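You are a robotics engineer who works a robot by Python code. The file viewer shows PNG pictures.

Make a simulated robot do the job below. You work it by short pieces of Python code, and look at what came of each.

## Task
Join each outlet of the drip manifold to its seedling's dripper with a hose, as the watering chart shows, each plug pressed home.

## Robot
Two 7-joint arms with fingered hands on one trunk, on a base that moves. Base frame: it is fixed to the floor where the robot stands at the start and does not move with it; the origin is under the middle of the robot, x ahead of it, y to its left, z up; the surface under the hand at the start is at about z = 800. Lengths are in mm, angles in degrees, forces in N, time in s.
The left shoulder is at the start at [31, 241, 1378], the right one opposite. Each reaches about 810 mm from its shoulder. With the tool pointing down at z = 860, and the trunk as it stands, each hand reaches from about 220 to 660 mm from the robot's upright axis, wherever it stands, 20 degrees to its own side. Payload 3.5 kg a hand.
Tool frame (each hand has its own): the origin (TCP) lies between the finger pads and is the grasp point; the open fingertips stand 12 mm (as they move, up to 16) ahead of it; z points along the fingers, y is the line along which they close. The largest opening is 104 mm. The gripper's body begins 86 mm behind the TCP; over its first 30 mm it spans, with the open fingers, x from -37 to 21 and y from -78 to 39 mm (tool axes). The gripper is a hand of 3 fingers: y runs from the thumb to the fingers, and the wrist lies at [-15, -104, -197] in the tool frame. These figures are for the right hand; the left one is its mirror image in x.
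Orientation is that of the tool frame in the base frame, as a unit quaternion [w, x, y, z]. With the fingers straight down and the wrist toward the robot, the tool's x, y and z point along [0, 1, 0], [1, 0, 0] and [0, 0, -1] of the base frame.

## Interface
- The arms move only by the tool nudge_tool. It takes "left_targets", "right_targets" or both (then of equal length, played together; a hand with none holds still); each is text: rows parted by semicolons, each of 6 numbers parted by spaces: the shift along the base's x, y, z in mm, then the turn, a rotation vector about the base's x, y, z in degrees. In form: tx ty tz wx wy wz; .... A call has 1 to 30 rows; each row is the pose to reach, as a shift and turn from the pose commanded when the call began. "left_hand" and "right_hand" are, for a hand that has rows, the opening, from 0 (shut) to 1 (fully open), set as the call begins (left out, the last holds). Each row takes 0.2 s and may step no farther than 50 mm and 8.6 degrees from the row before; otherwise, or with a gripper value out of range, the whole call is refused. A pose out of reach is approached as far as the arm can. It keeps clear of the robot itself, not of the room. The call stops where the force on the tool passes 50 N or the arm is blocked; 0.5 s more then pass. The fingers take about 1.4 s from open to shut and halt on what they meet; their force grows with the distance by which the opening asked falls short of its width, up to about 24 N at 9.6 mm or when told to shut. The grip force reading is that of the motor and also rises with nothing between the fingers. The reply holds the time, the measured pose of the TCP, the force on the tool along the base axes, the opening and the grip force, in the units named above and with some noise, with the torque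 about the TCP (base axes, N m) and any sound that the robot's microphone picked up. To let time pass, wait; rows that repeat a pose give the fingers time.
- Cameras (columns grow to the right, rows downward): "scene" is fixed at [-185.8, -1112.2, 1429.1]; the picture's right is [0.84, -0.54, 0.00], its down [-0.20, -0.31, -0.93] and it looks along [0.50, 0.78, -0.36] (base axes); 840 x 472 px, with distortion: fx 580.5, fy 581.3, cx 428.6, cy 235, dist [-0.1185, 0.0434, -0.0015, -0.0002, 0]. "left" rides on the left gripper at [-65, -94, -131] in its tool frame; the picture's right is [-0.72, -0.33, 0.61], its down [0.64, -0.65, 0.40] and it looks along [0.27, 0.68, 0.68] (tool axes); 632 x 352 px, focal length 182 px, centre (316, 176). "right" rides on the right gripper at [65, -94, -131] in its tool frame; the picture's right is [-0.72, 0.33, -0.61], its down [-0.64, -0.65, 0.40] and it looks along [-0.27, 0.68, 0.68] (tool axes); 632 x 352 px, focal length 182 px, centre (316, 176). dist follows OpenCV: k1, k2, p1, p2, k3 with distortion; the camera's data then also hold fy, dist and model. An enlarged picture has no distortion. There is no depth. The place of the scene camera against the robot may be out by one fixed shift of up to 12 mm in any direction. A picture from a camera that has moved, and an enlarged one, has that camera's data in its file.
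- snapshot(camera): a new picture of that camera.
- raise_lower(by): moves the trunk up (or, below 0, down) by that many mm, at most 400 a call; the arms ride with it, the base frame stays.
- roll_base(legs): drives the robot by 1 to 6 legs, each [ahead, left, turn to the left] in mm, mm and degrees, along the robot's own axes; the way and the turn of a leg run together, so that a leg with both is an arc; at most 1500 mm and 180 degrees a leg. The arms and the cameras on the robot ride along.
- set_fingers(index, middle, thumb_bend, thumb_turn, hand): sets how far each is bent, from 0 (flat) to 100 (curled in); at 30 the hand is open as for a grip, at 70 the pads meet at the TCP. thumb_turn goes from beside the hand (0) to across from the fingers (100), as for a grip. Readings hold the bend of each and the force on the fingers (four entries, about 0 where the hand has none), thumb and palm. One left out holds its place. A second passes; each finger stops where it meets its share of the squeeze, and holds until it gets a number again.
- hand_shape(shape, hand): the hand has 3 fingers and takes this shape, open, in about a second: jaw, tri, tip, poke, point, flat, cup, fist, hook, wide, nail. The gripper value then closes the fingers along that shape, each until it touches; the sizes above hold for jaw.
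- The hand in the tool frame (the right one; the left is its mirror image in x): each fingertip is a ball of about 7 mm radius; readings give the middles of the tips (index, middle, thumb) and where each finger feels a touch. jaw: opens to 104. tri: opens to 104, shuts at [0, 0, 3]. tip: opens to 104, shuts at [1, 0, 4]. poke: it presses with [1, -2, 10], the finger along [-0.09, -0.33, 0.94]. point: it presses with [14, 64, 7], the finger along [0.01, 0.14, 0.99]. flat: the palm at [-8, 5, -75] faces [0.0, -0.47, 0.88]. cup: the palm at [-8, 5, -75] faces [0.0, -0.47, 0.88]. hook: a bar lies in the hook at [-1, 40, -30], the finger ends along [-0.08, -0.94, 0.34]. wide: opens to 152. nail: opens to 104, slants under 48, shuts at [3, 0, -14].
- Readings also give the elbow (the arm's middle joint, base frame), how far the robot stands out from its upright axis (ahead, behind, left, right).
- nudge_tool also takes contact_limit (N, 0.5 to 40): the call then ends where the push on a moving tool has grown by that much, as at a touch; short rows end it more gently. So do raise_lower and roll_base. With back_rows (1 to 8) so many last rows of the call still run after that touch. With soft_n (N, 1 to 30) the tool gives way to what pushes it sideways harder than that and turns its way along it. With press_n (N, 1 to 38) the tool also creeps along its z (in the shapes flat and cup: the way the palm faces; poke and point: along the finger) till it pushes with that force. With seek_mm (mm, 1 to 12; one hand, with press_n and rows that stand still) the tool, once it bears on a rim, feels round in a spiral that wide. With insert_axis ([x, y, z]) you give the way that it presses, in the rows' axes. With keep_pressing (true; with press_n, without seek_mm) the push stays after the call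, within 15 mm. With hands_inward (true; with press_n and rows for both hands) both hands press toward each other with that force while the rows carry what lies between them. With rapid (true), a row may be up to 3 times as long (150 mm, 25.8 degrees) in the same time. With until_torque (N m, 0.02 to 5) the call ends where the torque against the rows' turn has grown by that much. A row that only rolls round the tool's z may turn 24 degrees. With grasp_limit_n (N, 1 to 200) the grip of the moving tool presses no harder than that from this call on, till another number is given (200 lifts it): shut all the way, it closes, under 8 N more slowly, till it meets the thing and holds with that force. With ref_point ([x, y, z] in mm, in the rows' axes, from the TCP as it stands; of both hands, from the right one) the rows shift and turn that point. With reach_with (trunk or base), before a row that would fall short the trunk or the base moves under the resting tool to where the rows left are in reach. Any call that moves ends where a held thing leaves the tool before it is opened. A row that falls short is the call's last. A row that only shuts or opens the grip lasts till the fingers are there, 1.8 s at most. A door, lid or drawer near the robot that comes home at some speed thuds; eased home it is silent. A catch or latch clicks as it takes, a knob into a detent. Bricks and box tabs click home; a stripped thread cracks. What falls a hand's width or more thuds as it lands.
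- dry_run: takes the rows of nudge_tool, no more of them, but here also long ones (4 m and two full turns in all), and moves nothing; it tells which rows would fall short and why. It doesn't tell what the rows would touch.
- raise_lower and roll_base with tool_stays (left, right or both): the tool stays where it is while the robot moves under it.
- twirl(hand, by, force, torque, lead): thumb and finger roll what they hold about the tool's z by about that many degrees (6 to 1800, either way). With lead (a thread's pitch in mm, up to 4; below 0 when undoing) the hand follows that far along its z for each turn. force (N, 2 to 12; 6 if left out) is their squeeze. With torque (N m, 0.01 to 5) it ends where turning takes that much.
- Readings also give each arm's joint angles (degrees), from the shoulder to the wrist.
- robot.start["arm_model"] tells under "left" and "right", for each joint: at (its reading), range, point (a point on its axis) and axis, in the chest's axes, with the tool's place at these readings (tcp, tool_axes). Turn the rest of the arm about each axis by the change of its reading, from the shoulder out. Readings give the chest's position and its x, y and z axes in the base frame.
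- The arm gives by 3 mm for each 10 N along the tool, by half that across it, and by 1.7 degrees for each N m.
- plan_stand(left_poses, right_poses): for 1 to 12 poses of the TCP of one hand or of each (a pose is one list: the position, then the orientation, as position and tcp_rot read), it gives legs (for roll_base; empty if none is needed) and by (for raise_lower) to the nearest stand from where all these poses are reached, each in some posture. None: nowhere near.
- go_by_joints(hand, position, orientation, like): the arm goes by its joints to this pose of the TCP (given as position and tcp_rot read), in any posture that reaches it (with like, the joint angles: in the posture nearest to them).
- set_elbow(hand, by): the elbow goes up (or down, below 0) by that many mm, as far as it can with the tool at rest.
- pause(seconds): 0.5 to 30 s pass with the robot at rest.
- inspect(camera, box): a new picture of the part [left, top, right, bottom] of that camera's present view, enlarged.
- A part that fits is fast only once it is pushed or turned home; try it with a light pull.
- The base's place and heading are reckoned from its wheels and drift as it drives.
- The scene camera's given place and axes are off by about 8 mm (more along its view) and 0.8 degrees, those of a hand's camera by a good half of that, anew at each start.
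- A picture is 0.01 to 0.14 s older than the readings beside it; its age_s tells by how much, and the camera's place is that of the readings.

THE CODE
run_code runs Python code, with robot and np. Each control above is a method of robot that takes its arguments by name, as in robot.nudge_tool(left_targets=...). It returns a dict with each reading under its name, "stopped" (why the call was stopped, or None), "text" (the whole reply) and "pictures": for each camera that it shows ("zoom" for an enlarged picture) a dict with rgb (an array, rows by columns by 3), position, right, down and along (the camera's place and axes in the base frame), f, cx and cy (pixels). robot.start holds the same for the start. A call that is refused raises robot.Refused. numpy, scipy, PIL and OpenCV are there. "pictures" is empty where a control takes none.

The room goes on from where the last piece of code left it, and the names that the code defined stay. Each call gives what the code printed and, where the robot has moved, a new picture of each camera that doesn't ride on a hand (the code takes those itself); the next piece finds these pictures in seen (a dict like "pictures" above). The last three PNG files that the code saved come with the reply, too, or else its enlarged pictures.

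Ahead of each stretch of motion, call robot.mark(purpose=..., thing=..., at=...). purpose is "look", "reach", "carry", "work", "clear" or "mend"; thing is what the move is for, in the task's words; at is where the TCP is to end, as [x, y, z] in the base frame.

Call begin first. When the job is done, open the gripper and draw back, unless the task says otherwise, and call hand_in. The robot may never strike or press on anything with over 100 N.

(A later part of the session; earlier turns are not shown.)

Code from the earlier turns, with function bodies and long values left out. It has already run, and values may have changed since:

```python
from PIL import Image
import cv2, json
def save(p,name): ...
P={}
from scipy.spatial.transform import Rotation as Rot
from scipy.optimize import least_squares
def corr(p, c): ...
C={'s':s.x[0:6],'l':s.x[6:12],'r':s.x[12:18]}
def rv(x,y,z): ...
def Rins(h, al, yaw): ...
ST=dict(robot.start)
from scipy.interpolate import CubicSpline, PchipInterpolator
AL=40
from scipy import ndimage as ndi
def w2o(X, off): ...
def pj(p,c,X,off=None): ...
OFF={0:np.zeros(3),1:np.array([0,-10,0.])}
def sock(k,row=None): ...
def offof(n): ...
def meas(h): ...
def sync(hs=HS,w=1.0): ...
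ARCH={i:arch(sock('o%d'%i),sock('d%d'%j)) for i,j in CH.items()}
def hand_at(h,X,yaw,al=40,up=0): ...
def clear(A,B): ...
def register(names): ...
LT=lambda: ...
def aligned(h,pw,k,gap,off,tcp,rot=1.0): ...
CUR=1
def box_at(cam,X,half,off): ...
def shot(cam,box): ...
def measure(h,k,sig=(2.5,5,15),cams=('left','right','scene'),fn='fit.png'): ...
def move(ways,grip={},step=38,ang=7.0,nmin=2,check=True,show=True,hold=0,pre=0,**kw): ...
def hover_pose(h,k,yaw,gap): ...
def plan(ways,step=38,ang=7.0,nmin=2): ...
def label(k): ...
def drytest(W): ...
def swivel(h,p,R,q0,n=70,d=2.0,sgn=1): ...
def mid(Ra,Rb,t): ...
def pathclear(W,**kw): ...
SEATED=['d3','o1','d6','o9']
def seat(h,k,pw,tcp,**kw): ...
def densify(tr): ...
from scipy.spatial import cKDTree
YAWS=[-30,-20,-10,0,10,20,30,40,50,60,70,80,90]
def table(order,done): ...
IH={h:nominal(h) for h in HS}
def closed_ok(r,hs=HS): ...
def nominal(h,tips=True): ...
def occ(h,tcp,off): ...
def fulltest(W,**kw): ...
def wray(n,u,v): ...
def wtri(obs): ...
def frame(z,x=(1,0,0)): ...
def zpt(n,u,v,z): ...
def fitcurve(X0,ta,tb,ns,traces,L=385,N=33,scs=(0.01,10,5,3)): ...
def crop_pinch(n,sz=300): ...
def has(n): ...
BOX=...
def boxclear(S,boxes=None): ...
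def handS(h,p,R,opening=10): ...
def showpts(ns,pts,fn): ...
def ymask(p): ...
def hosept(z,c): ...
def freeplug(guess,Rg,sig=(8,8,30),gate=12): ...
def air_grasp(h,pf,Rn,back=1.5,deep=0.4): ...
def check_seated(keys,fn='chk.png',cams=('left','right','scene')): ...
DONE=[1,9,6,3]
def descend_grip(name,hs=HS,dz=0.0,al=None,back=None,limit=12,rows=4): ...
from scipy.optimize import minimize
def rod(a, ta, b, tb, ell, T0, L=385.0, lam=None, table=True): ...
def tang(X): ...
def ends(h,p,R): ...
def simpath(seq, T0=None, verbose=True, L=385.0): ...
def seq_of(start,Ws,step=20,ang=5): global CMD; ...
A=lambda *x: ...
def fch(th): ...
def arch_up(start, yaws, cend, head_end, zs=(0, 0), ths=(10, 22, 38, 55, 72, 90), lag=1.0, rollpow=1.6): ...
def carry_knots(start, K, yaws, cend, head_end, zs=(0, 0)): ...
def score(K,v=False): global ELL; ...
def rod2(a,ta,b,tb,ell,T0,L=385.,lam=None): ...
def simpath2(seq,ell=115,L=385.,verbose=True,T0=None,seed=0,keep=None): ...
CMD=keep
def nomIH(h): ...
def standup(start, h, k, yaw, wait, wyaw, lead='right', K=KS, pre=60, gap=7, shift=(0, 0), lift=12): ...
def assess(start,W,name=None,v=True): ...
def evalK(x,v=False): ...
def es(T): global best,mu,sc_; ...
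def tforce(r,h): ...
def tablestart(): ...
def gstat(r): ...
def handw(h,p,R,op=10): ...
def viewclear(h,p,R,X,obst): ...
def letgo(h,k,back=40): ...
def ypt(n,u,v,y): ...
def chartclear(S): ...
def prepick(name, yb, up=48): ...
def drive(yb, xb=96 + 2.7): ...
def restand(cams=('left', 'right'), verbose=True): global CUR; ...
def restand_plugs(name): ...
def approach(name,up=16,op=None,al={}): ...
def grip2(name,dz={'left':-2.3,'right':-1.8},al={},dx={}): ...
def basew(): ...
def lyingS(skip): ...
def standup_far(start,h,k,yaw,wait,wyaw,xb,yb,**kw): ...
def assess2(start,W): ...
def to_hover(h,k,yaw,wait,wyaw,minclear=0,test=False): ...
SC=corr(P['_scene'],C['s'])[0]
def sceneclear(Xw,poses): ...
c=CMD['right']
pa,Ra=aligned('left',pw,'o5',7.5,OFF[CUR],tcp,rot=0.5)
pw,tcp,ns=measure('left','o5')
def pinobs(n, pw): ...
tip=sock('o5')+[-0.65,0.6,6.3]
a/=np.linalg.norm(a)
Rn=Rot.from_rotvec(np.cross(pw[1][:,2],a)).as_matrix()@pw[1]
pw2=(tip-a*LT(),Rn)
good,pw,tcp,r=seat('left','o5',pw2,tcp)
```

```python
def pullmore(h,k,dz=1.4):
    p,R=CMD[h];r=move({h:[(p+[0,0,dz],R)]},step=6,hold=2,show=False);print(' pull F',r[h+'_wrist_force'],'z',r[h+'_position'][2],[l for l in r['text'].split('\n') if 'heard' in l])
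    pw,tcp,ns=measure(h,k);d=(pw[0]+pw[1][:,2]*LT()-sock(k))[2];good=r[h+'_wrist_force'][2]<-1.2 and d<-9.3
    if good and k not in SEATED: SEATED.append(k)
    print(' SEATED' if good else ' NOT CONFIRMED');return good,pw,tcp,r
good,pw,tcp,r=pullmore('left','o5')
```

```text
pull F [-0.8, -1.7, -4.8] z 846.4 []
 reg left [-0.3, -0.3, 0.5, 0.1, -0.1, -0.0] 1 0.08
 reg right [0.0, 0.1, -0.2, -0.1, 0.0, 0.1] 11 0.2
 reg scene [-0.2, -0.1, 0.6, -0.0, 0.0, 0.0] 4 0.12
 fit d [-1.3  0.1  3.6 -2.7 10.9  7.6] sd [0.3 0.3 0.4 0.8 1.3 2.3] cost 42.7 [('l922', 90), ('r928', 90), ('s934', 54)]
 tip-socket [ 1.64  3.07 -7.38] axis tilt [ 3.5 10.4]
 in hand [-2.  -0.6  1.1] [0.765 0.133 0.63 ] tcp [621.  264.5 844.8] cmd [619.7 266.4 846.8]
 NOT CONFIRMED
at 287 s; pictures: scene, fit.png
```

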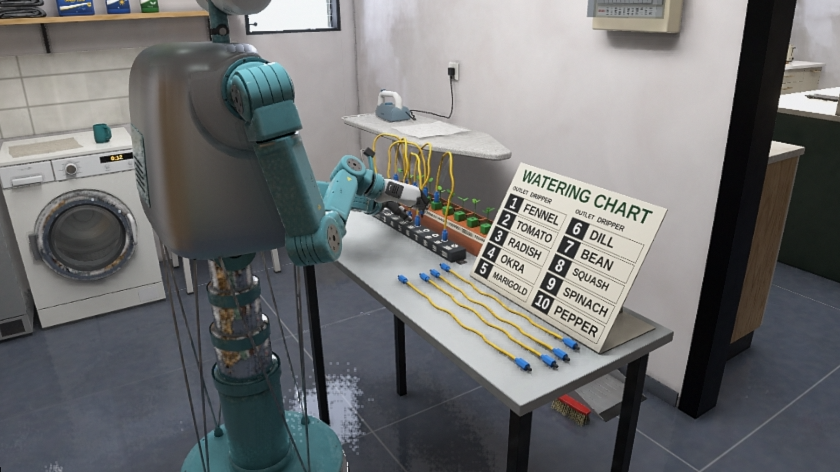

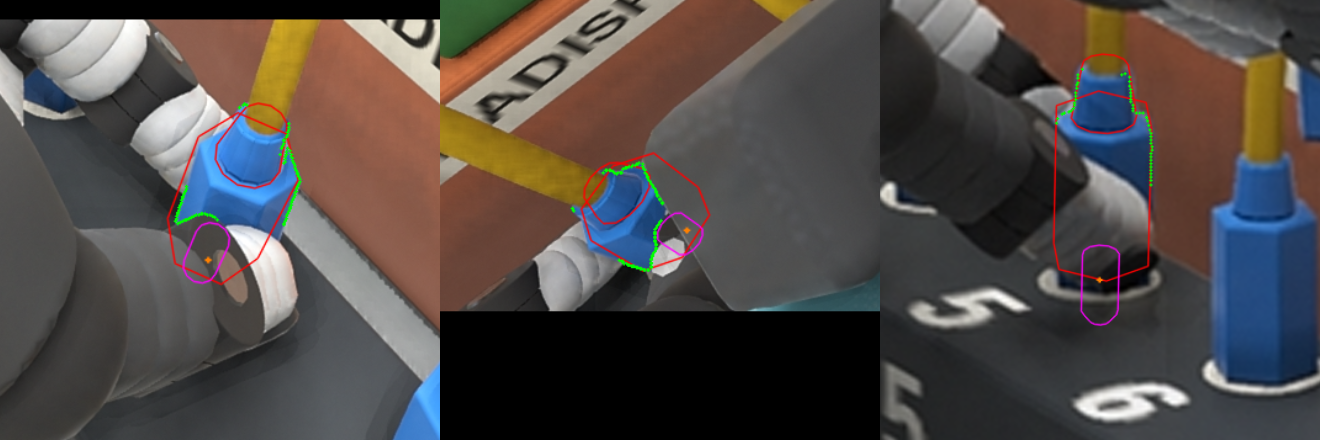

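```python
SEATED.append('o5');IH['left']=(np.array([0,-0.6,4.3]),nomIH('left')[1])
def archclear(h,p,R,op=10):
    S=handw(h,p,R,op);return min(clear(S,ARCH[j]) for j in DONE)
def wayin(h,k,yaw,dists=(100,55,28,12),up=7,cap=14):
    p,R=hover_pose(h,k,yaw,7);d=-R[:,2]*[1,1,0];d/=np.linalg.norm(d);n=np.cross([0,0,1.],d);out=[]
    for s in dists:
        res=[(min(archclear(h,p+d*s+n*e+[0,0,up],R),cap)-0.15*abs(e),e) for e in range(-30,31,2)];e=max(res)[1]
        out.append((p+d*s+n*e+[0,0,up],R));print('  s',s,'lat',e,'clr %.0f'%archclear(h,*out[-1]),end=';')
    print();return out+[(p,R)]
def plan_second(h1,k1,h2,k2,yaw2,watch,wyaw,out=35,dists=(100,55,28,12)):
    off=OFF[CUR];p1,R1=CMD[h1];b=(p1-R1[:,2]*40+R1[:,1]*(IH[h1][0][1]+0.5),R1);d1=-R1[:,2]*[1,1,0];d1/=np.linalg.norm(d1)
    Rw=rv(0,0,off[2])@Rins(h1,AL,wyaw);wp=w2o(watch,off)[0];w2=wayin(h2,k2,yaw2,dists)
    w1=[(b[0]+d1*out,R1),(wp,Rw)];w1+=[w1[-1]]*(len(w2)-1)
    c2=CMD[h2];W={h1:w1,h2:[(c2[0]+0.3*(w2[0][0]-c2[0]),mid(c2[1],w2[0][1],0.3))]+w2}
    W2={h1:[b]+W[h1],h2:[c2]+W[h2]};pathclear(W2);print(fulltest(W2,step=22)[:300])
    X=sock(k2)+[0,0,8];p,R=w2[-1]
    print(' view',viewclear(h1,wp,Rw,w2o(X,off)[0],[handS(h2,p,R),handS(h1,wp,Rw,26)[:46]]+[np.c_[w2o(ARCH[j][:,:3],off),ARCH[j][:,3]] for j in DONE]),'scene',sceneclear(X,{h1:(wp,Rw),h2:(p,R)}))
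    S=[handw(h2,*q) for q in plan(W2,12,3)[h2]];print(' chart %.0f boxes %.0f'%(min(chartclear(s) for s in S),min(boxclear(s,BOX[:2]+BOX[13:]) for s in S)))
    return W
def do_second(h1,k1,h2,k2,W,step=20):
    letgo(h1,k1)
    robot.mark(purpose='carry',thing='hose plug to '+label(k2),at=W[h2][-1][0].round().tolist())
    r=move(W,step=step,show=False);gstat(r);sync(w=0.5)
    return measure(h2,k2)
IH['right']=nominal('right');print(DONE)
W=plan_second('left','o5','right','d7',20,(560,285,880),58)
```

```text
[1, 9, 6, 3, 4]
  s 100 lat 0 clr 41;  s 55 lat 0 clr 22;  s 28 lat 0 clr 19;  s 12 lat 0 clr 20;
 clearance {'left': (np.float64(11.9), 4, [618.0, 267.0, 849.0]), 'right': (np.float64(17.0), 6, [678.0, 153.0, 927.0]), 'hands': 34}
every row is in reach
 view (32, 287, [12, 69, 201, 44, 26, 96, 107]) scene {'left': 168, 'right': 9}
 chart 167 boxes 10
at 287 s; pictures: scene
```

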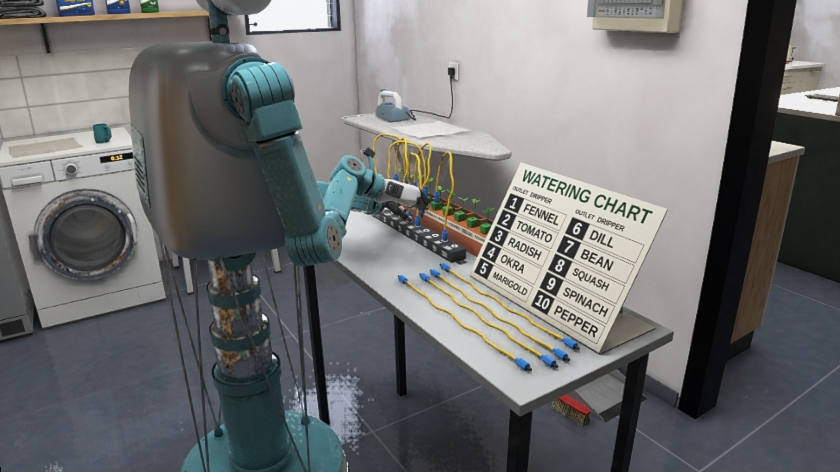

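```python
W=plan_second('left','o5','right','d7',20,(545,300,882),56,out=18)
pw,tcp,ns=do_second('left','o5','right','d7',W)
```

```text
s 100 lat 0 clr 41;  s 55 lat 0 clr 22;  s 28 lat 0 clr 19;  s 12 lat 0 clr 20;
 clearance {'left': (np.float64(11.9), 4, [618.0, 267.0, 850.0]), 'right': (np.float64(17.0), 6, [678.0, 153.0, 927.0]), 'hands': 31}
every row is in reach
 view (35, 305, [13, 72, 199, 43, 25, 95, 105]) scene {'left': 189, 'right': 9}
 chart 167 boxes 10
  [('l', [546.2, 290.7, 884.1], 0.0, 0.1, None, [-1.2, -2.0, -0.4]), ('r', [678.6, 153.2, 928.1], 7.2, 8.1, [[1.9, 8.7, 4.4], None, [-0.5, -5.3, 3.1]], [0.2, -0.2, -0.8])]
 reg left [-0.6, -0.5, -0.6, 0.0, 0.1, -0.0] 8 0.38
 reg right [0.1, -0.0, -0.1, 0.0, 0.0, 0.0] 2 0.22
 reg scene [0.2, 0.1, 0.0, 0.0, -0.0, 0.0] 5 0.1
 fit d [  7.8  -8.4 -11.3 -28.8  -9.2 -10.6] sd [ 0.9  0.6  0.6  2.3  3.3 10.4] cost 79.6 [('l935', 90), ('r941', 90)]
 tip-socket [ -3.75 -10.67  -0.68] axis tilt [-28.6  -4. ]
 in hand [-7.  11.4 16.1] [-0.978 -0.108  0.179] tcp [678.1 152.2 927.7] cmd [678.2 152.6 927.5]
at 294 s; pictures: scene, fit.png
```

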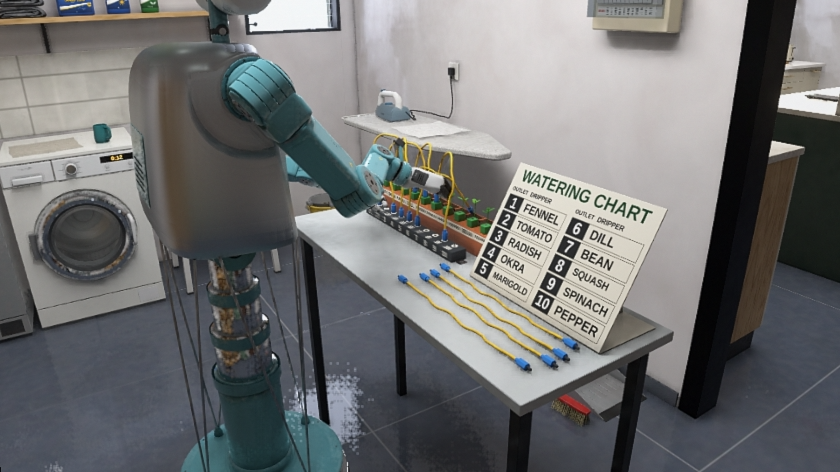

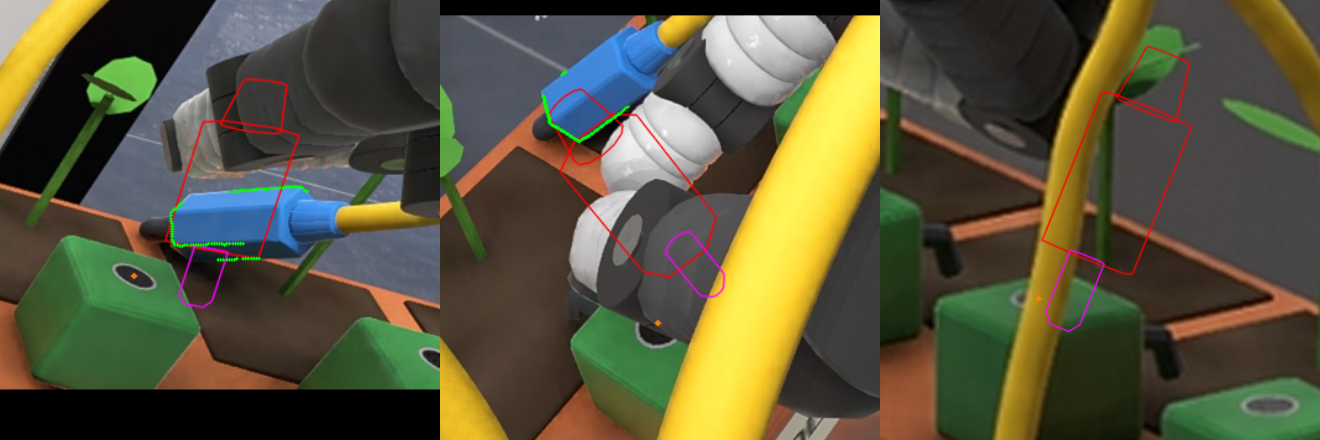

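```python
print(ST['text'])
a=shot('left',None);b=shot('right',None);c=shot('scene',[380,120,540,260])
for n_,f in ((a,'l.png'),(b,'r.png'),(c,'s.png')): save(P[n_],f)
```

```text
time_s: 293.6
left_position: [546.2, 290.7, 884.1]
left_tcp_rot: [0.373, 0.428, 0.798, -0.203]
left_wrist_force: [-1.2, -2.0, -0.4]
left_ft_torque: [-0.03, 0.01, -0.02]
left_grip_width: 29.3
left_gripper_force: 0.1
left_shape: tip
left_bend: [59.0, 93.0, 58.0, 100.0]
left_finger forces: [0.0, 0.0, 0.0, 0.0, 0.1, 0.1]
left_fingertips: [[-0.5, 20.7, 3.4], [9.0, -4.0, -46.3], [0.0, -22.4, 3.5]]
left_joint angles: [16.5, 35.3, -52.2, 110.4, -17.5, -48.9, 124.3]
left_elbow: [193.6, 580.6, 1026.9]
right_position: [678.6, 153.2, 928.1]
right_tcp_rot: [-0.07, 0.894, 0.152, 0.416]
right_wrist_force: [0.2, -0.2, -0.8]
right_ft_torque: [-0.03, -0.03, 0.01]
right_grip_width: 14.3
right_gripper_force: 10.9
right_shape: tip
right_bend: [66.0, 100.0, 66.0, 100.0]
right_finger forces: [7.2, 0.0, 0.0, 0.0, 8.1, 0.1]
right_fingertips: [[0.7, 12.7, 2.8], [-7.2, -2.1, -59.3], [-3.4, -10.7, 2.1]]
right_touch: [[1.9, 8.7, 4.4], -, [-0.5, -5.3, 3.1]]
right_joint angles: [41.0, -2.2, -56.5, 71.2, -29.4, -83.2, 143.7]
right_elbow: [315.5, -16.6, 1050.1]
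left joints allow a turn about the tool's z of: [320.0, -140.0]
right joints allow a turn about the tool's z of: [70.0, -200.0]
trunk travel left (down, up): [-374.0, 380.0]
robot x, y, heading: [77.3, 183.6, 0.5]
stands out: [621.0, 240.0, 470.0, 303.0]
chest position: [104.0, 184.7, 1280.4]
chest axes: [[0.9971, 0.0068, -0.0758], [-0.0068, 1.0, 0.0], [0.0758, 0.0005, 0.9971]]
at 294 s; pictures: l.png, r.png, s.png
```

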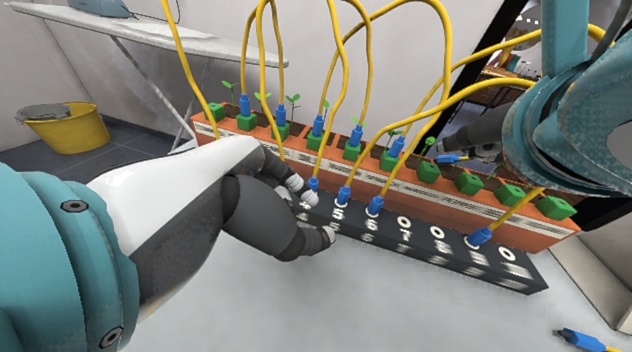

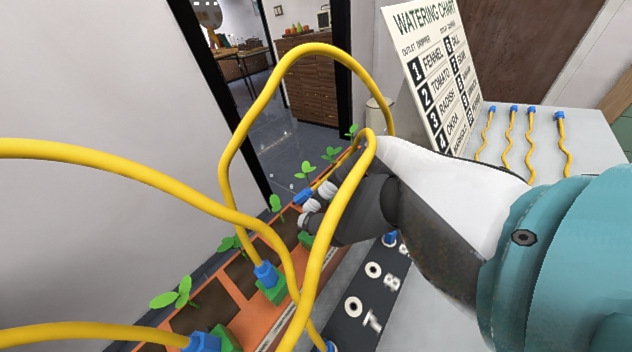

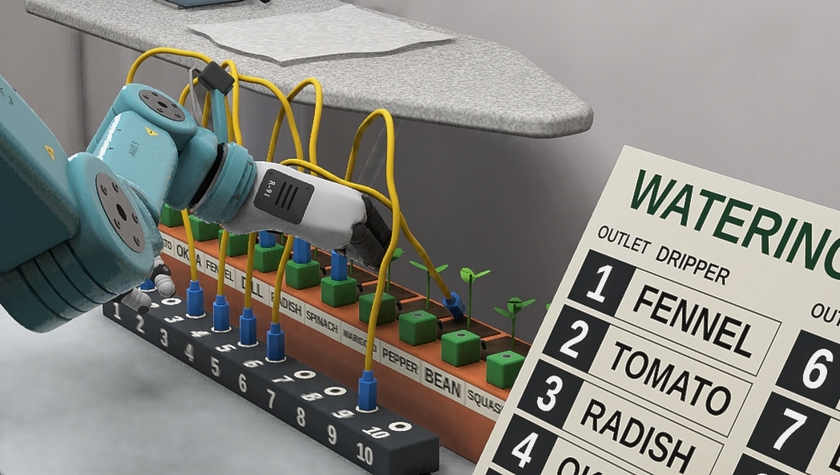

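```python
a2=shot('left',[330,10,632,230]);b2=shot('right',[220,100,440,260]);c2=shot('scene',[405,150,495,230])
for n_,f in ((a2,'l.png'),(b2,'r.png'),(c2,'s.png')): save(P[n_],f)
print(wtri([(a,450,159),(b,303,196),(c,454,305)]))
```

```text
(array([733.48911394, 122.13693406, 887.4726293 ]), [np.float64(1.8), np.float64(1.7), np.float64(0.6)])
at 294 s; pictures: l.png, r.png, s.png
```

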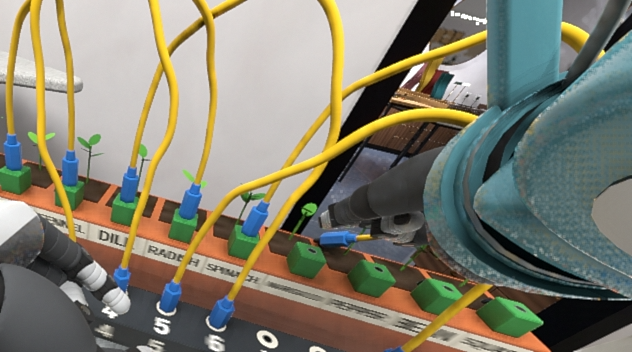

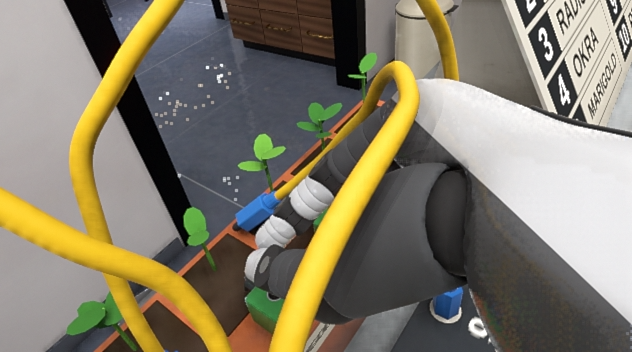

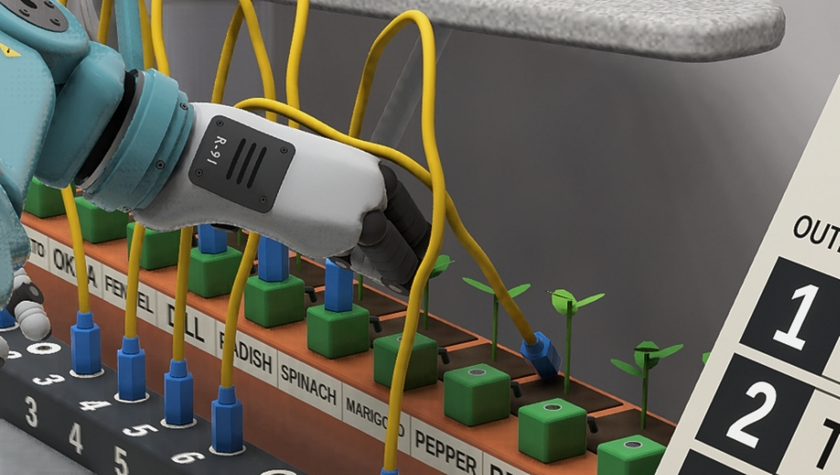

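```python
for n_ in (a2,b2,c2): register([n_])
TRC={a2:[(175,283),(190,255),(210,222),(232,193),(265,180),(300,168),(330,153),(365,130),(400,119),(440,115),(475,119)],
 b2:[(285,350),(300,290),(325,235),(355,190),(385,145),(405,110),(408,85),(395,68),(380,85),(368,108),(345,130),(315,163),(280,192)],
 c2:[(238,104),(270,105),(310,122),(350,140),(400,160),(435,185),(460,230),(490,275),(515,315),(532,342)]}
col,e=wtri([(a2,357,238),(b2,278,194),(c2,533,343)]);print('collar',col.round(1),e)
tipp,e=wtri([(a2,310,240),(b2,235,227)]);print('tip',tipp.round(1),e)
def fitfree(X0,a,b,traces,L=388):
    s=np.r_[0,np.cumsum(np.linalg.norm(np.diff(X0,axis=0),axis=1))];N=33
    X0=np.stack([np.interp(np.linspace(0,s[-1],N),s,X0[:,i]) for i in range(3)],1);TR={n:densify(t) for n,t in traces.items()}
    def f(x):
        X=np.vstack([a,x.reshape(-1,3),b]);Xe=np.vstack([a-[0,0,L/(N-1)],X]);r=[]
        seg=np.linalg.norm(np.diff(X,axis=0),axis=1);r+=[(seg-seg.mean())/0.3,[(seg.sum()-L)/8],(np.diff(Xe,2,axis=0)/2).ravel(),(np.diff(Xe,3,axis=0)/1.8).ravel()]
        for n in TR:
            p=P[n];c=p.get('c',C[p['cam'][0]]);o,Rc=corr(p,c);z=np.maximum((w2o(X,offof(n))-o)@Rc[:,2],20);uv=pj(p,c,X,offof(n));k=p['f']/z
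            M=np.linspace(0,N-1,400);uvd=np.stack([np.interp(M,np.arange(N),uv[:,i]) for i in range(2)],1);d,i=cKDTree(uvd).query(TR[n][::8]);r.append(d/np.interp(M[i],np.arange(N),k)/1.5)
        return np.concatenate(r)
    so=least_squares(f,X0[1:-1].ravel(),max_nfev=60,diff_step=3e-4);X=np.vstack([a,so.x.reshape(-1,3),b]);print('cost',so.cost,'len',np.linalg.norm(np.diff(X,axis=0),axis=1).sum());return X
XH=fitfree(np.array([sock('o5')+[0,0,32],[620,268,940],[615,235,985],[620,185,1000],[640,130,990],[675,100,950],col]),sock('o5')+[0,0,32],col,TRC)
s=np.r_[0,np.cumsum(np.linalg.norm(np.diff(XH,axis=0),axis=1))];tcp=meas('right')
for i in range(0,33,2): print(round(s[i]),XH[i].round(),'tool',((w2o(XH[i],OFF[CUR])[0]-tcp[0])@tcp[1]).round(),'clr hand %.0f H6 %.0f H9 %.0f'%(clear(np.r_[XH[i],2.5][None],handw('right',*tcp)),clear(np.r_[XH[i],2.5][None],ARCH[6]),clear(np.r_[XH[i],2.5][None],ARCH[9])))
print(ARCH[9][:60:5,:3].round().tolist());print(ARCH[6][:60:5,:3].round().tolist())
ims=[]
for n_ in (a2,b2,c2):
    im=np.asarray(P[n_]['rgb']).astype(np.uint8).copy()
    for uv in pj(P[n_],P[n_]['c'],XH,offof(n_)): cv2.circle(im,(int(uv[0]),int(uv[1])),2,(255,0,0),-1)
    ims.append(cv2.copyMakeBorder(im,0,475-im.shape[0],0,0,cv2.BORDER_CONSTANT))
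Image.fromarray(np.hstack(ims[:2])).save('t1.png');Image.fromarray(ims[2]).save('t2.png')
```

```text
collar [722.9 113.5 897.8] [np.float64(0.6), np.float64(0.7), np.float64(0.6)]
tip [752.3 133.7 868.5] [np.float64(2.4), np.float64(2.4)]
cost 34.26646476057919 len 398.75631835739443
0 [623. 273. 863.] tool [ -60. -124.   30.] clr hand 114 H6 38 H9 78
25 [622. 271. 887.] tool [ -42. -123.   12.] clr hand 99 H6 40 H9 71
50 [619. 269. 912.] tool [ -26. -121.   -6.] clr hand 84 H6 41 H9 71
74 [615. 266. 936.] tool [ -10. -120.  -25.] clr hand 73 H6 45 H9 76
99 [611. 256. 958.] tool [   2. -112.  -45.] clr hand 60 H6 46 H9 78
124 [610. 237. 974.] tool [ 10. -94. -61.] clr hand 44 H6 40 H9 75
149 [614. 220. 991.] tool [ 22. -77. -73.] clr hand 31 H6 32 H9 69
173 [ 620.  201. 1007.] tool [ 33. -57. -84.] clr hand 24 H6 32 H9 62
198 [ 622.  177. 1013.] tool [ 33. -34. -93.] clr hand 16 H6 47 H9 61
223 [ 626.  153. 1010.] tool [ 28. -10. -94.] clr hand 3 H6 64 H9 55
249 [ 637.  131. 1004.] tool [ 25.  15. -89.] clr hand -5 H6 81 H9 36
274 [651. 113. 995.] tool [ 23.  37. -77.] clr hand 0 H6 96 H9 22
299 [664. 102. 977.] tool [ 14.  51. -59.] clr hand 11 H6 107 H9 26
324 [677. 100. 956.] tool [  5.  57. -37.] clr hand 17 H6 112 H9 39
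349 [692. 103. 936.] tool [ -0.  59. -12.] clr hand 25 H6 117 H9 56
374 [707. 108. 916.] tool [-5. 60. 12.] clr hand 38 H6 124 H9 75
399 [723. 114. 898.] tool [-8. 60. 37.] clr hand 49 H6 134 H9 94
[[623.0, 89.0, 863.0], [626.0, 88.0, 896.0], [632.0, 84.0, 929.0], [638.0, 79.0, 961.0], [643.0, 84.0, 994.0], [651.0, 98.0, 1023.0], [663.0, 120.0, 1044.0], [676.0, 149.0, 1051.0], [683.0, 179.0, 1039.0], [686.0, 201.0, 1015.0], [688.0, 214.0, 984.0], [686.0, 220.0, 952.0]]
[[623.0, 227.0, 863.0], [627.0, 226.0, 896.0], [635.0, 221.0, 927.0], [645.0, 213.0, 958.0], [651.0, 215.0, 991.0], [659.0, 224.0, 1021.0], [672.0, 242.0, 1046.0], [683.0, 271.0, 1054.0], [686.0, 301.0, 1041.0], [686.0, 322.0, 1016.0], [686.0, 334.0, 985.0], [684.0, 337.0, 952.0]]
at 294 s; pictures: t1.png, t2.png
```

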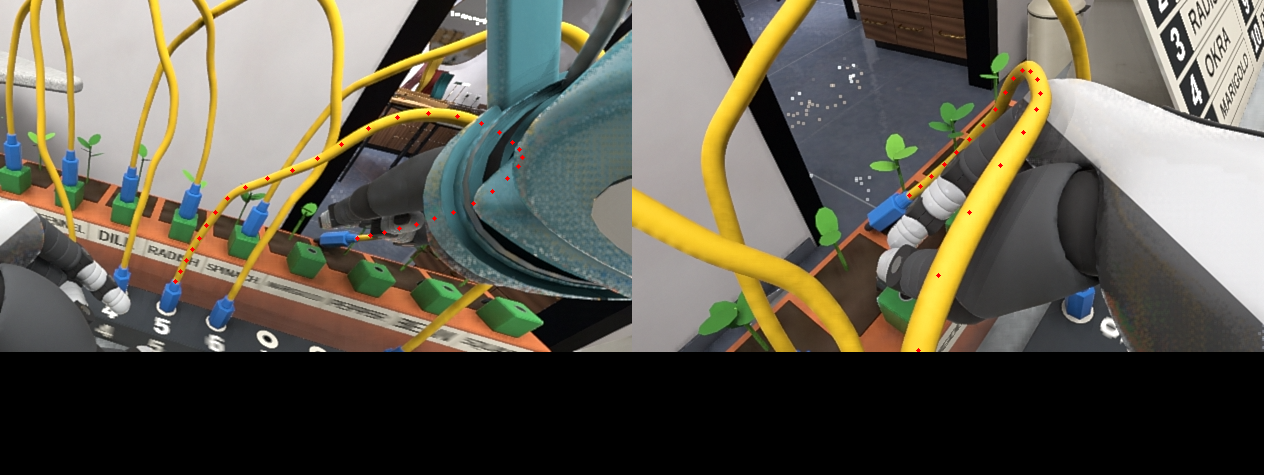

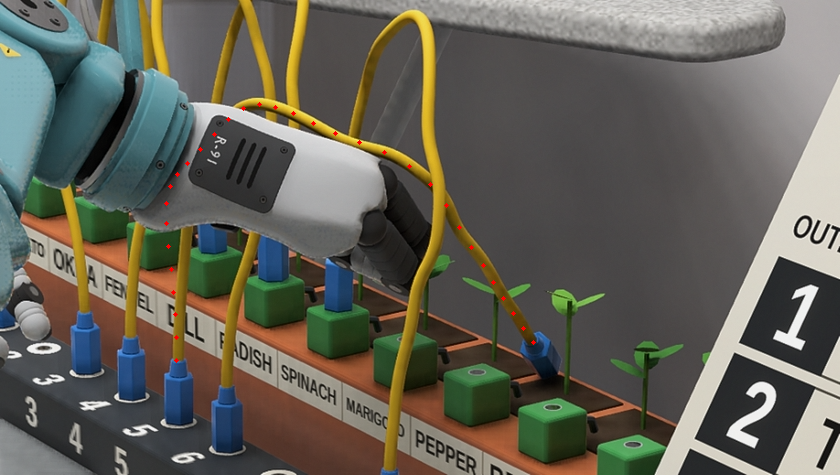

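```python
sync()
p,R=CMD['right'];W={'right':[(p+[-22,-2,-13],R),(p+[-52,-6,-34],R),(p+[-75,-12,-48],R)]}
c=CMD['left'];pathclear({'left':[c]*3,**W});print(min(boxclear(handw('right',*q,op=26)) for q in plan(W,8,3)['right']),fulltest(W,step=12))
robot.mark(purpose='mend',thing='let the slipped hose settle off the hand',at=W['right'][-1][0].round().tolist())
r=move(W,grip={'right':0.26},step=10,show=False);gstat(r);print(r['right_fingertips'],r['right_grip_width'],r['right_bend'])
a2=shot('left',[330,10,632,260]);b2=shot('right',None);c2=shot('scene',[395,150,495,240])
for n_,f in ((a2,'l.png'),(b2,'r.png'),(c2,'s.png')): save(P[n_],f)
```

```text
clearance {'left': (np.float64(59.2), 4, [545.0, 291.0, 884.0]), 'right': (np.float64(19.0), 6, [676.0, 152.0, 926.0]), 'hands': 40}
10.613792229358388 every row is in reach
  [('l', [546.2, 290.9, 884.0], 0.0, 0.0, None, [1.5, 1.3, 0.5]), ('r', [604.4, 142.1, 879.9], 0.1, 0.0, None, [0.6, 0.0, -0.3])]
[[0.2, 19.6, 3.5], [-9.4, -3.3, -47.5], [0.5, -20.9, 3.0]] 24.5 [59.0, 93.0, 61.0, 100.0]
at 297 s; pictures: scene, l.png, r.png, s.png
```

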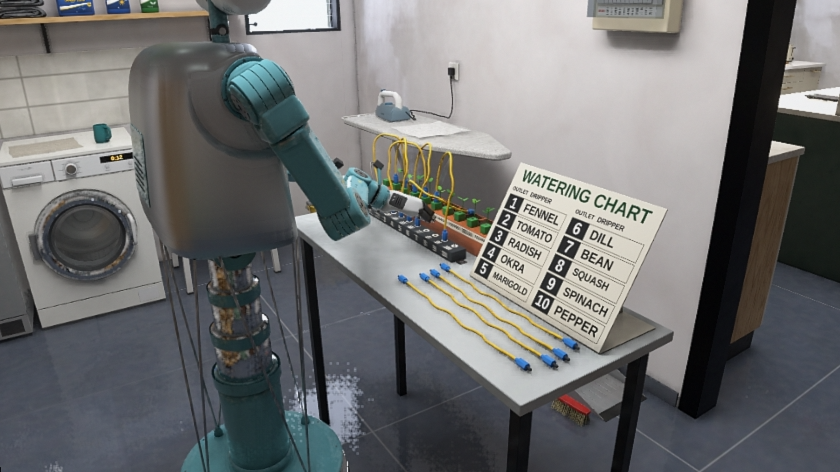

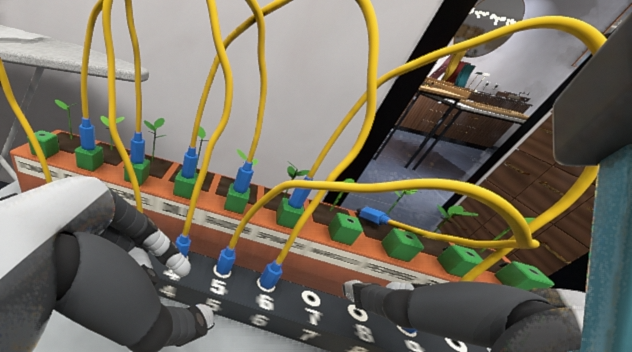

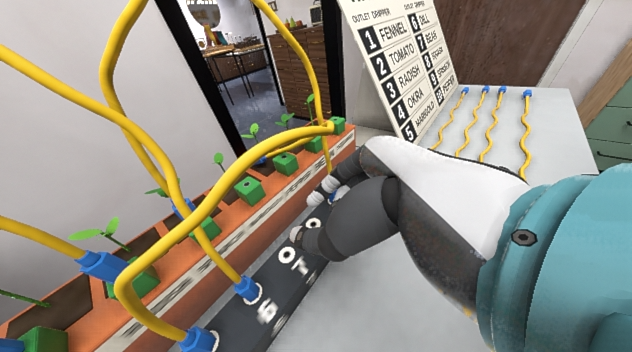

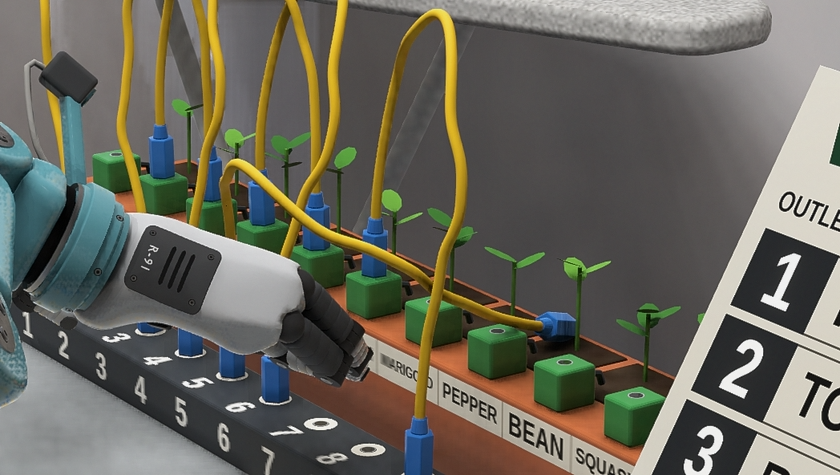

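```python
for n_ in (a2,b2,c2): print(register([n_])[1:])
TRC={a2:[(232,247),(240,222),(262,200),(290,185),(330,186),(370,188),(420,186),(460,188),(500,203),(520,222),(530,243),(500,243),(465,243),(430,235),(400,224),(388,219)],
 b2:[(185,340),(150,325),(125,305),(125,285),(150,262),(185,228),(220,190),(250,157),(285,138),(315,130),(331,127)],
 c2:[(228,240),(226,200),(228,172),(238,163),(260,180),(290,208),(320,230),(365,248),(400,262),(435,290),(470,305),(505,320),(540,325)]}
col,e=wtri([(a2,387,219),(c2,541,325)]);print('collar',col.round(1),e,wtri([(a2,373,215),(c2,558,326)]))
XH=fitfree(np.array([sock('o5')+[0,0,32],[615,262,930],[600,215,960],[605,150,950],[635,100,930],[680,95,905],col]),sock('o5')+[0,0,32],col,TRC,L=396)
s=np.r_[0,np.cumsum(np.linalg.norm(np.diff(XH,axis=0),axis=1))];tcp=meas('right');TG=np.gradient(XH,axis=0);TG/=np.linalg.norm(TG,axis=1)[:,None]
for i in range(0,33,1): print(i,round(s[i]),XH[i].round(),TG[i].round(2),'clr hand %.0f H6 %.0f H9 %.0f'%(clear(np.r_[XH[i],2.5][None],handw('right',*tcp)),clear(np.r_[XH[i],2.5][None],ARCH[6]),clear(np.r_[XH[i],2.5][None],ARCH[9])))
def showhose(ns,X):
    ims=[]
    for n_ in ns:
        im=np.asarray(P[n_]['rgb']).astype(np.uint8).copy()
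        for uv in pj(P[n_],P[n_].get('c',C[P[n_]['cam'][0]]),X,offof(n_)): cv2.circle(im,(int(uv[0]),int(uv[1])),2,(255,0,0),-1)
        ims.append(im)
    Image.fromarray(np.hstack(ims[:2])).save('t1.png');Image.fromarray(ims[2]).save('t2.png')
showhose((a2,b2,c2),XH)
print(YAWS,[round(min(clear(hand_at('left',sock('d7'),y,up=u),ARCH[j]) for u in (2,20) for j in DONE)) for y in YAWS])
```

```text
(1, np.float64(0.07636218398572792))
(1, np.float64(0.17014872931244535))
(4, np.float64(0.1043284295176975))
collar [718.1 112.5 888.1] [np.float64(0.6), np.float64(0.6)] (array([733.86089674, 118.9040779 , 881.7530451 ]), [np.float64(0.2), np.float64(0.2)])
cost 31.299110258566348 len 399.5436131494292
0 0 [623. 273. 863.] [0.   0.02 1.  ] clr hand 103 H6 38 H9 78
1 12 [623. 273. 875.] [-0.   -0.01  1.  ] clr hand 102 H6 41 H9 74
2 25 [623. 273. 888.] [-0.04 -0.07  1.  ] clr hand 101 H6 42 H9 71
3 37 [622. 272. 900.] [-0.1  -0.15  0.98] clr hand 99 H6 41 H9 70
4 50 [620. 269. 912.] [-0.18 -0.26  0.95] clr hand 98 H6 41 H9 70
5 62 [618. 265. 924.] [-0.26 -0.38  0.89] clr hand 96 H6 40 H9 71
6 75 [614. 260. 934.] [-0.35 -0.51  0.78] clr hand 93 H6 39 H9 73
7 87 [609. 253. 943.] [-0.44 -0.64  0.63] clr hand 86 H6 39 H9 77
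8 100 [603. 244. 950.] [-0.47 -0.74  0.48] clr hand 79 H6 40 H9 81
9 112 [597. 234. 955.] [-0.45 -0.79  0.43] clr hand 71 H6 43 H9 85
10 125 [592. 224. 960.] [-0.4  -0.8   0.45] clr hand 64 H6 47 H9 90
11 137 [587. 214. 966.] [-0.33 -0.81  0.48] clr hand 60 H6 53 H9 95
12 150 [584. 204. 972.] [-0.25 -0.85  0.45] clr hand 57 H6 59 H9 100
13 162 [581. 193. 978.] [-0.19 -0.93  0.31] clr hand 54 H6 65 H9 104
14 174 [579. 181. 980.] [-0.14 -0.99  0.07] clr hand 51 H6 72 H9 108
15 187 [578. 169. 979.] [-0.05 -0.98 -0.17] clr hand 46 H6 78 H9 103
16 199 [578. 157. 976.] [ 0.07 -0.94 -0.34] clr hand 37 H6 85 H9 94
17 212 [579. 145. 971.] [ 0.22 -0.88 -0.42] clr hand 30 H6 91 H9 84
18 224 [583. 135. 965.] [ 0.38 -0.82 -0.43] clr hand 24 H6 96 H9 73
19 237 [589. 125. 960.] [ 0.54 -0.75 -0.39] clr hand 20 H6 100 H9 61
20 250 [597. 116. 955.] [ 0.66 -0.66 -0.36] clr hand 21 H6 104 H9 49
21 262 [605. 108. 951.] [ 0.73 -0.56 -0.39] clr hand 24 H6 107 H9 36
22 275 [615. 102. 946.] [ 0.75 -0.46 -0.48] clr hand 29 H6 111 H9 24
23 287 [624.  97. 939.] [ 0.75 -0.34 -0.57] clr hand 34 H6 115 H9 13
24 300 [633.  94. 932.] [ 0.77 -0.23 -0.6 ] clr hand 39 H6 118 H9 5
25 312 [643.  91. 924.] [ 0.81 -0.12 -0.58] clr hand 46 H6 121 H9 9
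26 325 [654.  91. 917.] [ 0.85 -0.   -0.53] clr hand 54 H6 124 H9 19
27 337 [664.  91. 911.] [ 0.87  0.12 -0.48] clr hand 64 H6 126 H9 30
28 350 [675.  94. 905.] [ 0.87  0.23 -0.43] clr hand 71 H6 128 H9 42
29 362 [686.  97. 900.] [ 0.87  0.32 -0.38] clr hand 78 H6 130 H9 54
30 375 [697. 102. 896.] [ 0.86  0.38 -0.33] clr hand 84 H6 131 H9 66
31 387 [708. 107. 892.] [ 0.85  0.44 -0.31] clr hand 92 H6 133 H9 78
32 400 [718. 112. 888.] [ 0.84  0.46 -0.3 ] clr hand 99 H6 136 H9 90
[-30, -20, -10, 0, 10, 20, 30, 40, 50, 60, 70, 80, 90] [-7, 4, 15, 8, 1, -8, -11, -13, -11, -10, -6, -14, -13]
at 297 s; pictures: t1.png, t2.png
```

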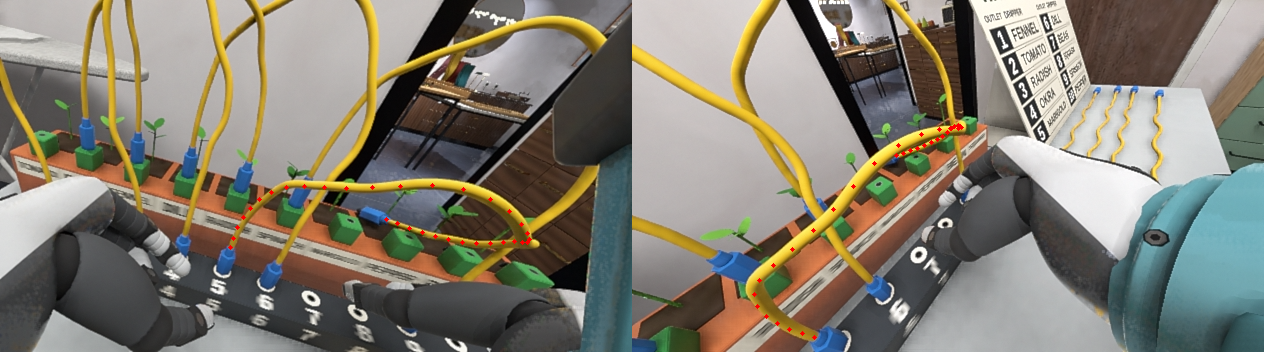

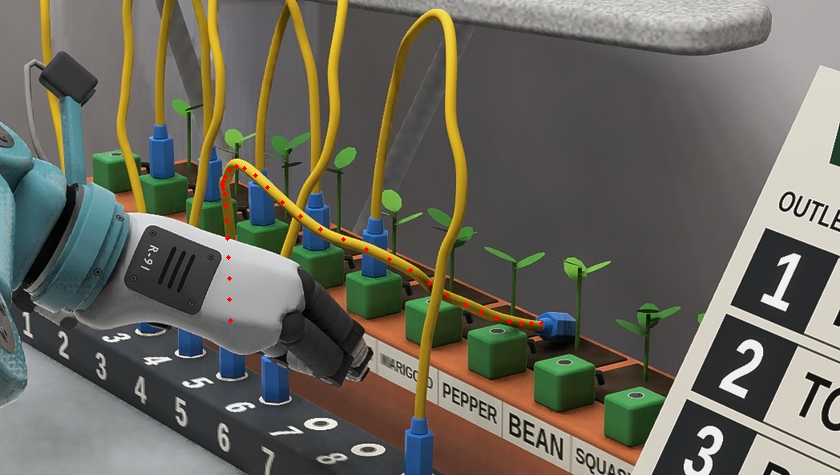

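```python
def hang(Q,t,L=137.,meq=150.,ell=115.,n=14):
    # cantilever with the plug's weight, in the vertical plane of t
    hd=np.r_[t[:2]/np.linalg.norm(t[:2]),0];th0=np.arcsin(t[2]/np.linalg.norm(t));ds=L/n
    def pts(th):
        T=np.c_[np.cos(th),np.sin(th)];X=np.cumsum(T*ds,0);return np.vstack([X,X[-1]+T[-1]*20,X[-1]+T[-1]*43])
    def E(th):
        X=pts(th);return (th[0]-th0)**2/ds+(np.diff(th)**2).sum()/2/ds+(X[:n,1].sum()*ds+meq*X[n,1])/ell**3
    th=minimize(lambda x:E(x)*100,np.full(n,th0-0.5),method='BFGS').x;X=pts(th)
    return Q+X[:,:1]*hd+X[:,1:]*[0,0,1.],np.degrees(th[-1])
def tvec(hd,pt): return np.array([np.cos(np.radians(hd))*np.cos(np.radians(pt)),np.sin(np.radians(hd))*np.cos(np.radians(pt)),np.sin(np.radians(pt))])
def Rhose(t,tilt=40,roll=0):
    hd=np.degrees(np.arctan2(t[1],t[0]));pt=np.degrees(np.arcsin(t[2]))
    return Rot.from_rotvec(t*np.radians(roll)).as_matrix()@Rins('left',tilt-pt,-hd)
def toO(Qw,Rw_): R=rv(0,0,OFF[CUR][2])@Rw_;return w2o(Qw,OFF[CUR])[0]-R@np.array([0,0,2.5]),R
def ikpath(h,poses,q=None):
    q=np.array(ST[h+'_joint angles']) if q is None else q;out=[]
    for p_,R_ in poses: q=swivel(h,p_,R_,q,n=1)[0][0];out.append(q)
    return np.array(out)
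print((Rins('left',40,37)[:,2]).round(2),(Rins('left',63,37)[:,2]).round(2))
Q0=XH[21];t0=TG[21]
KN=[(Q0,t0),((612,130,1005),tvec(-25,-15)),((600,142,1050),tvec(-15,-15)),((545,165,1055),tvec(-30,-20)),((545,195,1040),tvec(-85,-35))]
for Q,t in KN:
    for meq in (80,190):
        X,th=hang(np.array(Q,float),t,meq=meq);print(np.round(Q),meq,'plug',X[-2].round(),'tip',X[-1].round(),round(th),'clr H9 %.0f'%clear(np.c_[X,np.full(len(X),2.5)],ARCH[9]),end=' | ')
    print()
for tilt,roll in ((40,0),(35,-20),(35,20),(25,0),(30,-35)):
    ps=[toO(Q,Rhose(t,tilt,roll)) for Q,t in KN]
    rows=plan({'left':ps},20,6)['left'];q=ikpath('left',rows)
    print(tilt,roll,'arch',[round(archclear('left',*x,op=16)) for x in ps],'q',q.min(0).round().tolist(),q.max(0).round().tolist(),'z',ps[0][1][:,2].round(2))
```

```text
[ 0.61 -0.46 -0.64] [ 0.36 -0.27 -0.89]
[605. 108. 951.] 80 plug [688.  45. 837.] tip [698.  37. 818.] -57 clr H9 0 | [605. 108. 951.] 190 plug [671.  58. 823.] tip [678.  53. 801.] -70 clr H9 -0 | 
[ 612  130 1005] 80 plug [716.  82. 901.] tip [728.  76. 883.] -52 clr H9 26 | [ 612  130 1005] 190 plug [695.  91. 884.] tip [703.  88. 863.] -67 clr H9 28 | 
[ 600  142 1050] 80 plug [710. 112. 946.] tip [724. 109. 928.] -52 clr H9 21 | [ 600  142 1050] 190 plug [688. 118. 929.] tip [697. 116. 908.] -67 clr H9 26 | 
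[ 545  165 1055] 80 plug [639. 111. 945.] tip [650. 104. 926.] -55 clr H9 23 | [ 545  165 1055] 190 plug [620. 122. 929.] tip [627. 118. 908.] -69 clr H9 26 | 
[ 545  195 1040] 80 plug [553. 107. 912.] tip [554.  97. 891.] -63 clr H9 67 | [ 545  195 1040] 190 plug [551. 126. 902.] tip [552. 119. 880.] -74 clr H9 73 | 
40 0 arch [31, 38, 54, 109, 84] q [17.0, -22.0, -58.0, 72.0, -31.0, -122.0, 63.0] [47.0, 34.0, -46.0, 116.0, 14.0, -51.0, 124.0] z [ 0.36 -0.28 -0.89]
35 -20 arch [30, 36, 54, 109, 79] q [17.0, -19.0, -56.0, 77.0, -22.0, -121.0, 72.0] [47.0, 34.0, -39.0, 111.0, 21.0, -51.0, 134.0] z [ 0.3  -0.49 -0.81]
35 20 arch [32, 40, 55, 110, 91] q [17.0, -22.0, -63.0, 74.0, -49.0, -112.0, 60.0] [42.0, 34.0, -52.0, 125.0, 11.0, -51.0, 124.0] z [ 0.55 -0.19 -0.81]
25 0 arch [31, 38, 54, 109, 81] q [17.0, -20.0, -57.0, 81.0, -45.0, -109.0, 67.0] [38.0, 34.0, -41.0, 123.0, 20.0, -50.0, 128.0] z [ 0.53 -0.42 -0.74]
30 -35 arch [29, 36, 54, 110, 74] q [17.0, -18.0, -54.0, 80.0, -17.0, -119.0, 82.0] [48.0, 34.0, -34.0, 111.0, 26.0, -51.0, 144.0] z [ 0.32 -0.62 -0.71]
at 297 s; pictures: none, as the robot has not moved
```

```python
KN=[(Q0,t0),((610,132,1003),tvec(-22,-10)),((596,146,1045),tvec(-15,-8)),((545,165,1048),tvec(-30,-12)),((548,198,1030),tvec(-85,-28))]
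HS5=np.c_[XH,np.full(33,2.5)];far=np.abs(np.arange(33)-21)>1
RP=(w2o([520,20,885],OFF[CUR])[0],Rins('right',AL,50))
for tilt in (45,55,65):
  for roll in (0,20,40,60):
    ps=[toO(Q,Rhose(t,tilt,roll)) for Q,t in KN]
    rows=plan({'left':ps},20,6)['left'];q=ikpath('left',rows)
    t=drytest({'left':[CMD['left']]+ps,'right':[RP]*6})
    print(tilt,roll,'hose %.0f'%clear(handw('left',*ps[0],op=16),HS5[far]),'arch',[round(archclear('left',*x,op=16)) for x in ps],'J2 %.0f J6 %.0f'%(q[:,1].min(),q[:,5].min()),'z',ps[0][1][:,2].round(2),'y',ps[0][1][:,1].round(2),t[:110])
```

```text
45 0 hose 6 arch [31, 40, 58, 106, 77] J2 -20 J6 -120 z [ 0.3  -0.23 -0.93] y [0.62 0.78 0.  ] every row is in reach
45 20 hose 8 arch [32, 41, 58, 108, 86] J2 -23 J6 -117 z [ 0.46 -0.06 -0.89] y [0.69 0.65 0.32] every row is in reach
45 40 hose 11 arch [31, 43, 59, 111, 92] J2 -24 J6 -111 z [ 0.63  0.08 -0.77] y [0.67 0.44 0.59] left hand would fall short: row 2, 3, 4, 5 (row 2: the arm would meet the robot's body; short by 19.0 mm and 4
45 60 hose 11 arch [29, 43, 60, 112, 97] J2 -25 J6 -106 z [ 0.78  0.16 -0.6 ] y [0.57 0.18 0.8 ] left hand would fall short: row 3, 4, 5 (row 3: the arm would meet the robot's body; short by 48.0 mm and 17.0
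55 0 hose 12 arch [31, 40, 58, 106, 78] J2 -24 J6 -126 z [ 0.16 -0.13 -0.98] y [0.62 0.78 0.  ] every row is in reach
55 20 hose 14 arch [31, 41, 59, 108, 88] J2 -27 J6 -124 z [ 0.35  0.08 -0.93] y [0.69 0.65 0.32] every row is in reach
55 40 hose 15 arch [31, 44, 59, 110, 92] J2 -31 J6 -120 z [ 0.55  0.23 -0.8 ] y [0.67 0.44 0.59] left hand would fall short: row 2, 3, 4, 5 (row 2: the arm would meet the other arm; short by 34.0 mm and 9.0 
55 60 hose 15 arch [29, 43, 61, 112, 96] J2 -37 J6 -114 z [ 0.73  0.33 -0.6 ] y [0.57 0.18 0.8 ] left hand would fall short: row 2, 3, 4, 5 (row 2: the arm would meet the robot's body; short by 28.0 mm and 9
65 0 hose 16 arch [16, 40, 58, 106, 79] J2 -32 J6 -130 z [ 0.03 -0.02 -1.  ] y [0.62 0.78 0.  ] left hand would fall short: row 2 (row 2: joint 2 at its end (1 is at the shoulder); short by 7.0 mm and 2.0 d
65 20 hose 17 arch [22, 42, 59, 108, 88] J2 -37 J6 -129 z [ 0.24  0.21 -0.95] y [0.69 0.65 0.32] left hand would fall short: row 2, 3, 4 (row 2: joint 2 at its end (1 is at the shoulder); short by 15.0 mm an
65 40 hose 17 arch [24, 42, 59, 110, 92] J2 -880 J6 -313 z [ 0.46  0.38 -0.8 ] y [0.67 0.44 0.59] left hand would fall short: row 2, 3, 4, 5, 6 (row 2: the arm would meet the robot's body; short by 44.0 mm an
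65 60 hose 18 arch [28, 41, 61, 113, 96] J2 -1183 J6 -968 z [ 0.66  0.48 -0.58] y [0.57 0.18 0.8 ] left hand would fall short: row 2, 3, 4, 5, 6 (row 2: the arm would meet the robot's body; short by 50.0 mm an
at 297 s; pictures: scene
```

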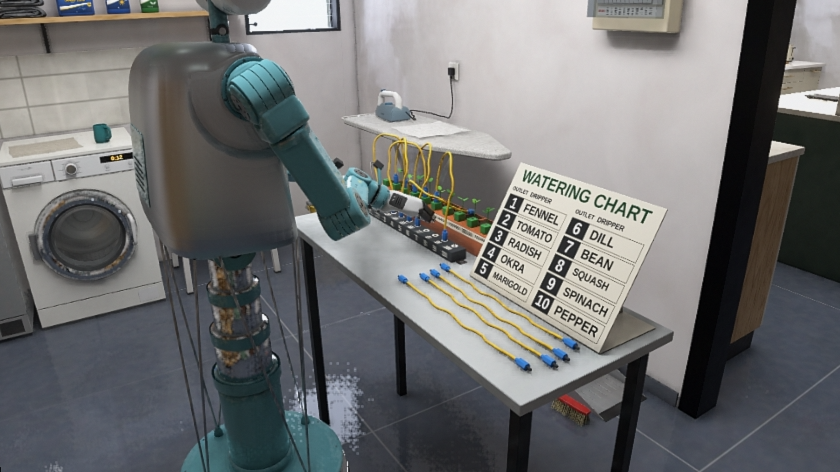

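```python
A5T=ARCH[5].copy();ARCH[5]=np.c_[CubicSpline(np.arange(33),XH)(np.linspace(0,32,70)),np.full(70,2.5)];DONE.append(5)
gp=toO(Q0,Rhose(t0,45,0));c=CMD['left'];cr=CMD['right'];off=OFF[CUR]
RP=(w2o([525,25,885],off)[0],rv(0,0,off[2])@Rins('right',AL,50))
W={'left':[(w2o([520,285,945],off)[0],mid(c[1],gp[1],0.25)),(w2o([545,215,1020],off)[0],mid(c[1],gp[1],0.6)),(gp[0]-gp[1][:,2]*62,gp[1]),(gp[0]-gp[1][:,2]*25,gp[1])],
   'right':[(w2o([535,95,872],off)[0],mid(cr[1],RP[1],0.4)),RP,RP,RP]}
o=pathclear(W);t=fulltest(W,step=28);print(t)
DONE.remove(5)
if 'short' not in t and o['hands']>20 and min(o['left'][0],o['right'][0])>5:
    robot.mark(purpose='mend',thing='pinch the hose of outlet 5 to lift its plug out',at=gp[0].round().tolist())
    r=move(W,step=28,show=False);gstat(r);print(r['left_joint angles']);sync(w=0.5)
    ns=[shot(cam,box_at(cam,Q0,55,OFF[CUR])) for cam in ('left','right','scene')];showhose(ns,XH)
```

```text
clearance {'left': (np.float64(9.6), 5, [594.0, 106.0, 976.0]), 'right': (np.float64(23.5), 5, [600.0, 139.0, 879.0]), 'hands': 53}
every row is in reach
  [('l', [593.4, 108.2, 974.8], 0.1, 0.1, None, [-0.2, -0.6, -0.9]), ('r', [521.8, 18.2, 882.5], 0.0, 0.0, None, [0.1, -0.2, -0.5])]
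[58.4, -11.4, -70.5, 73.5, 4.4, -104.3, 122.1]
at 300 s; pictures: scene, t1.png, t2.png
```

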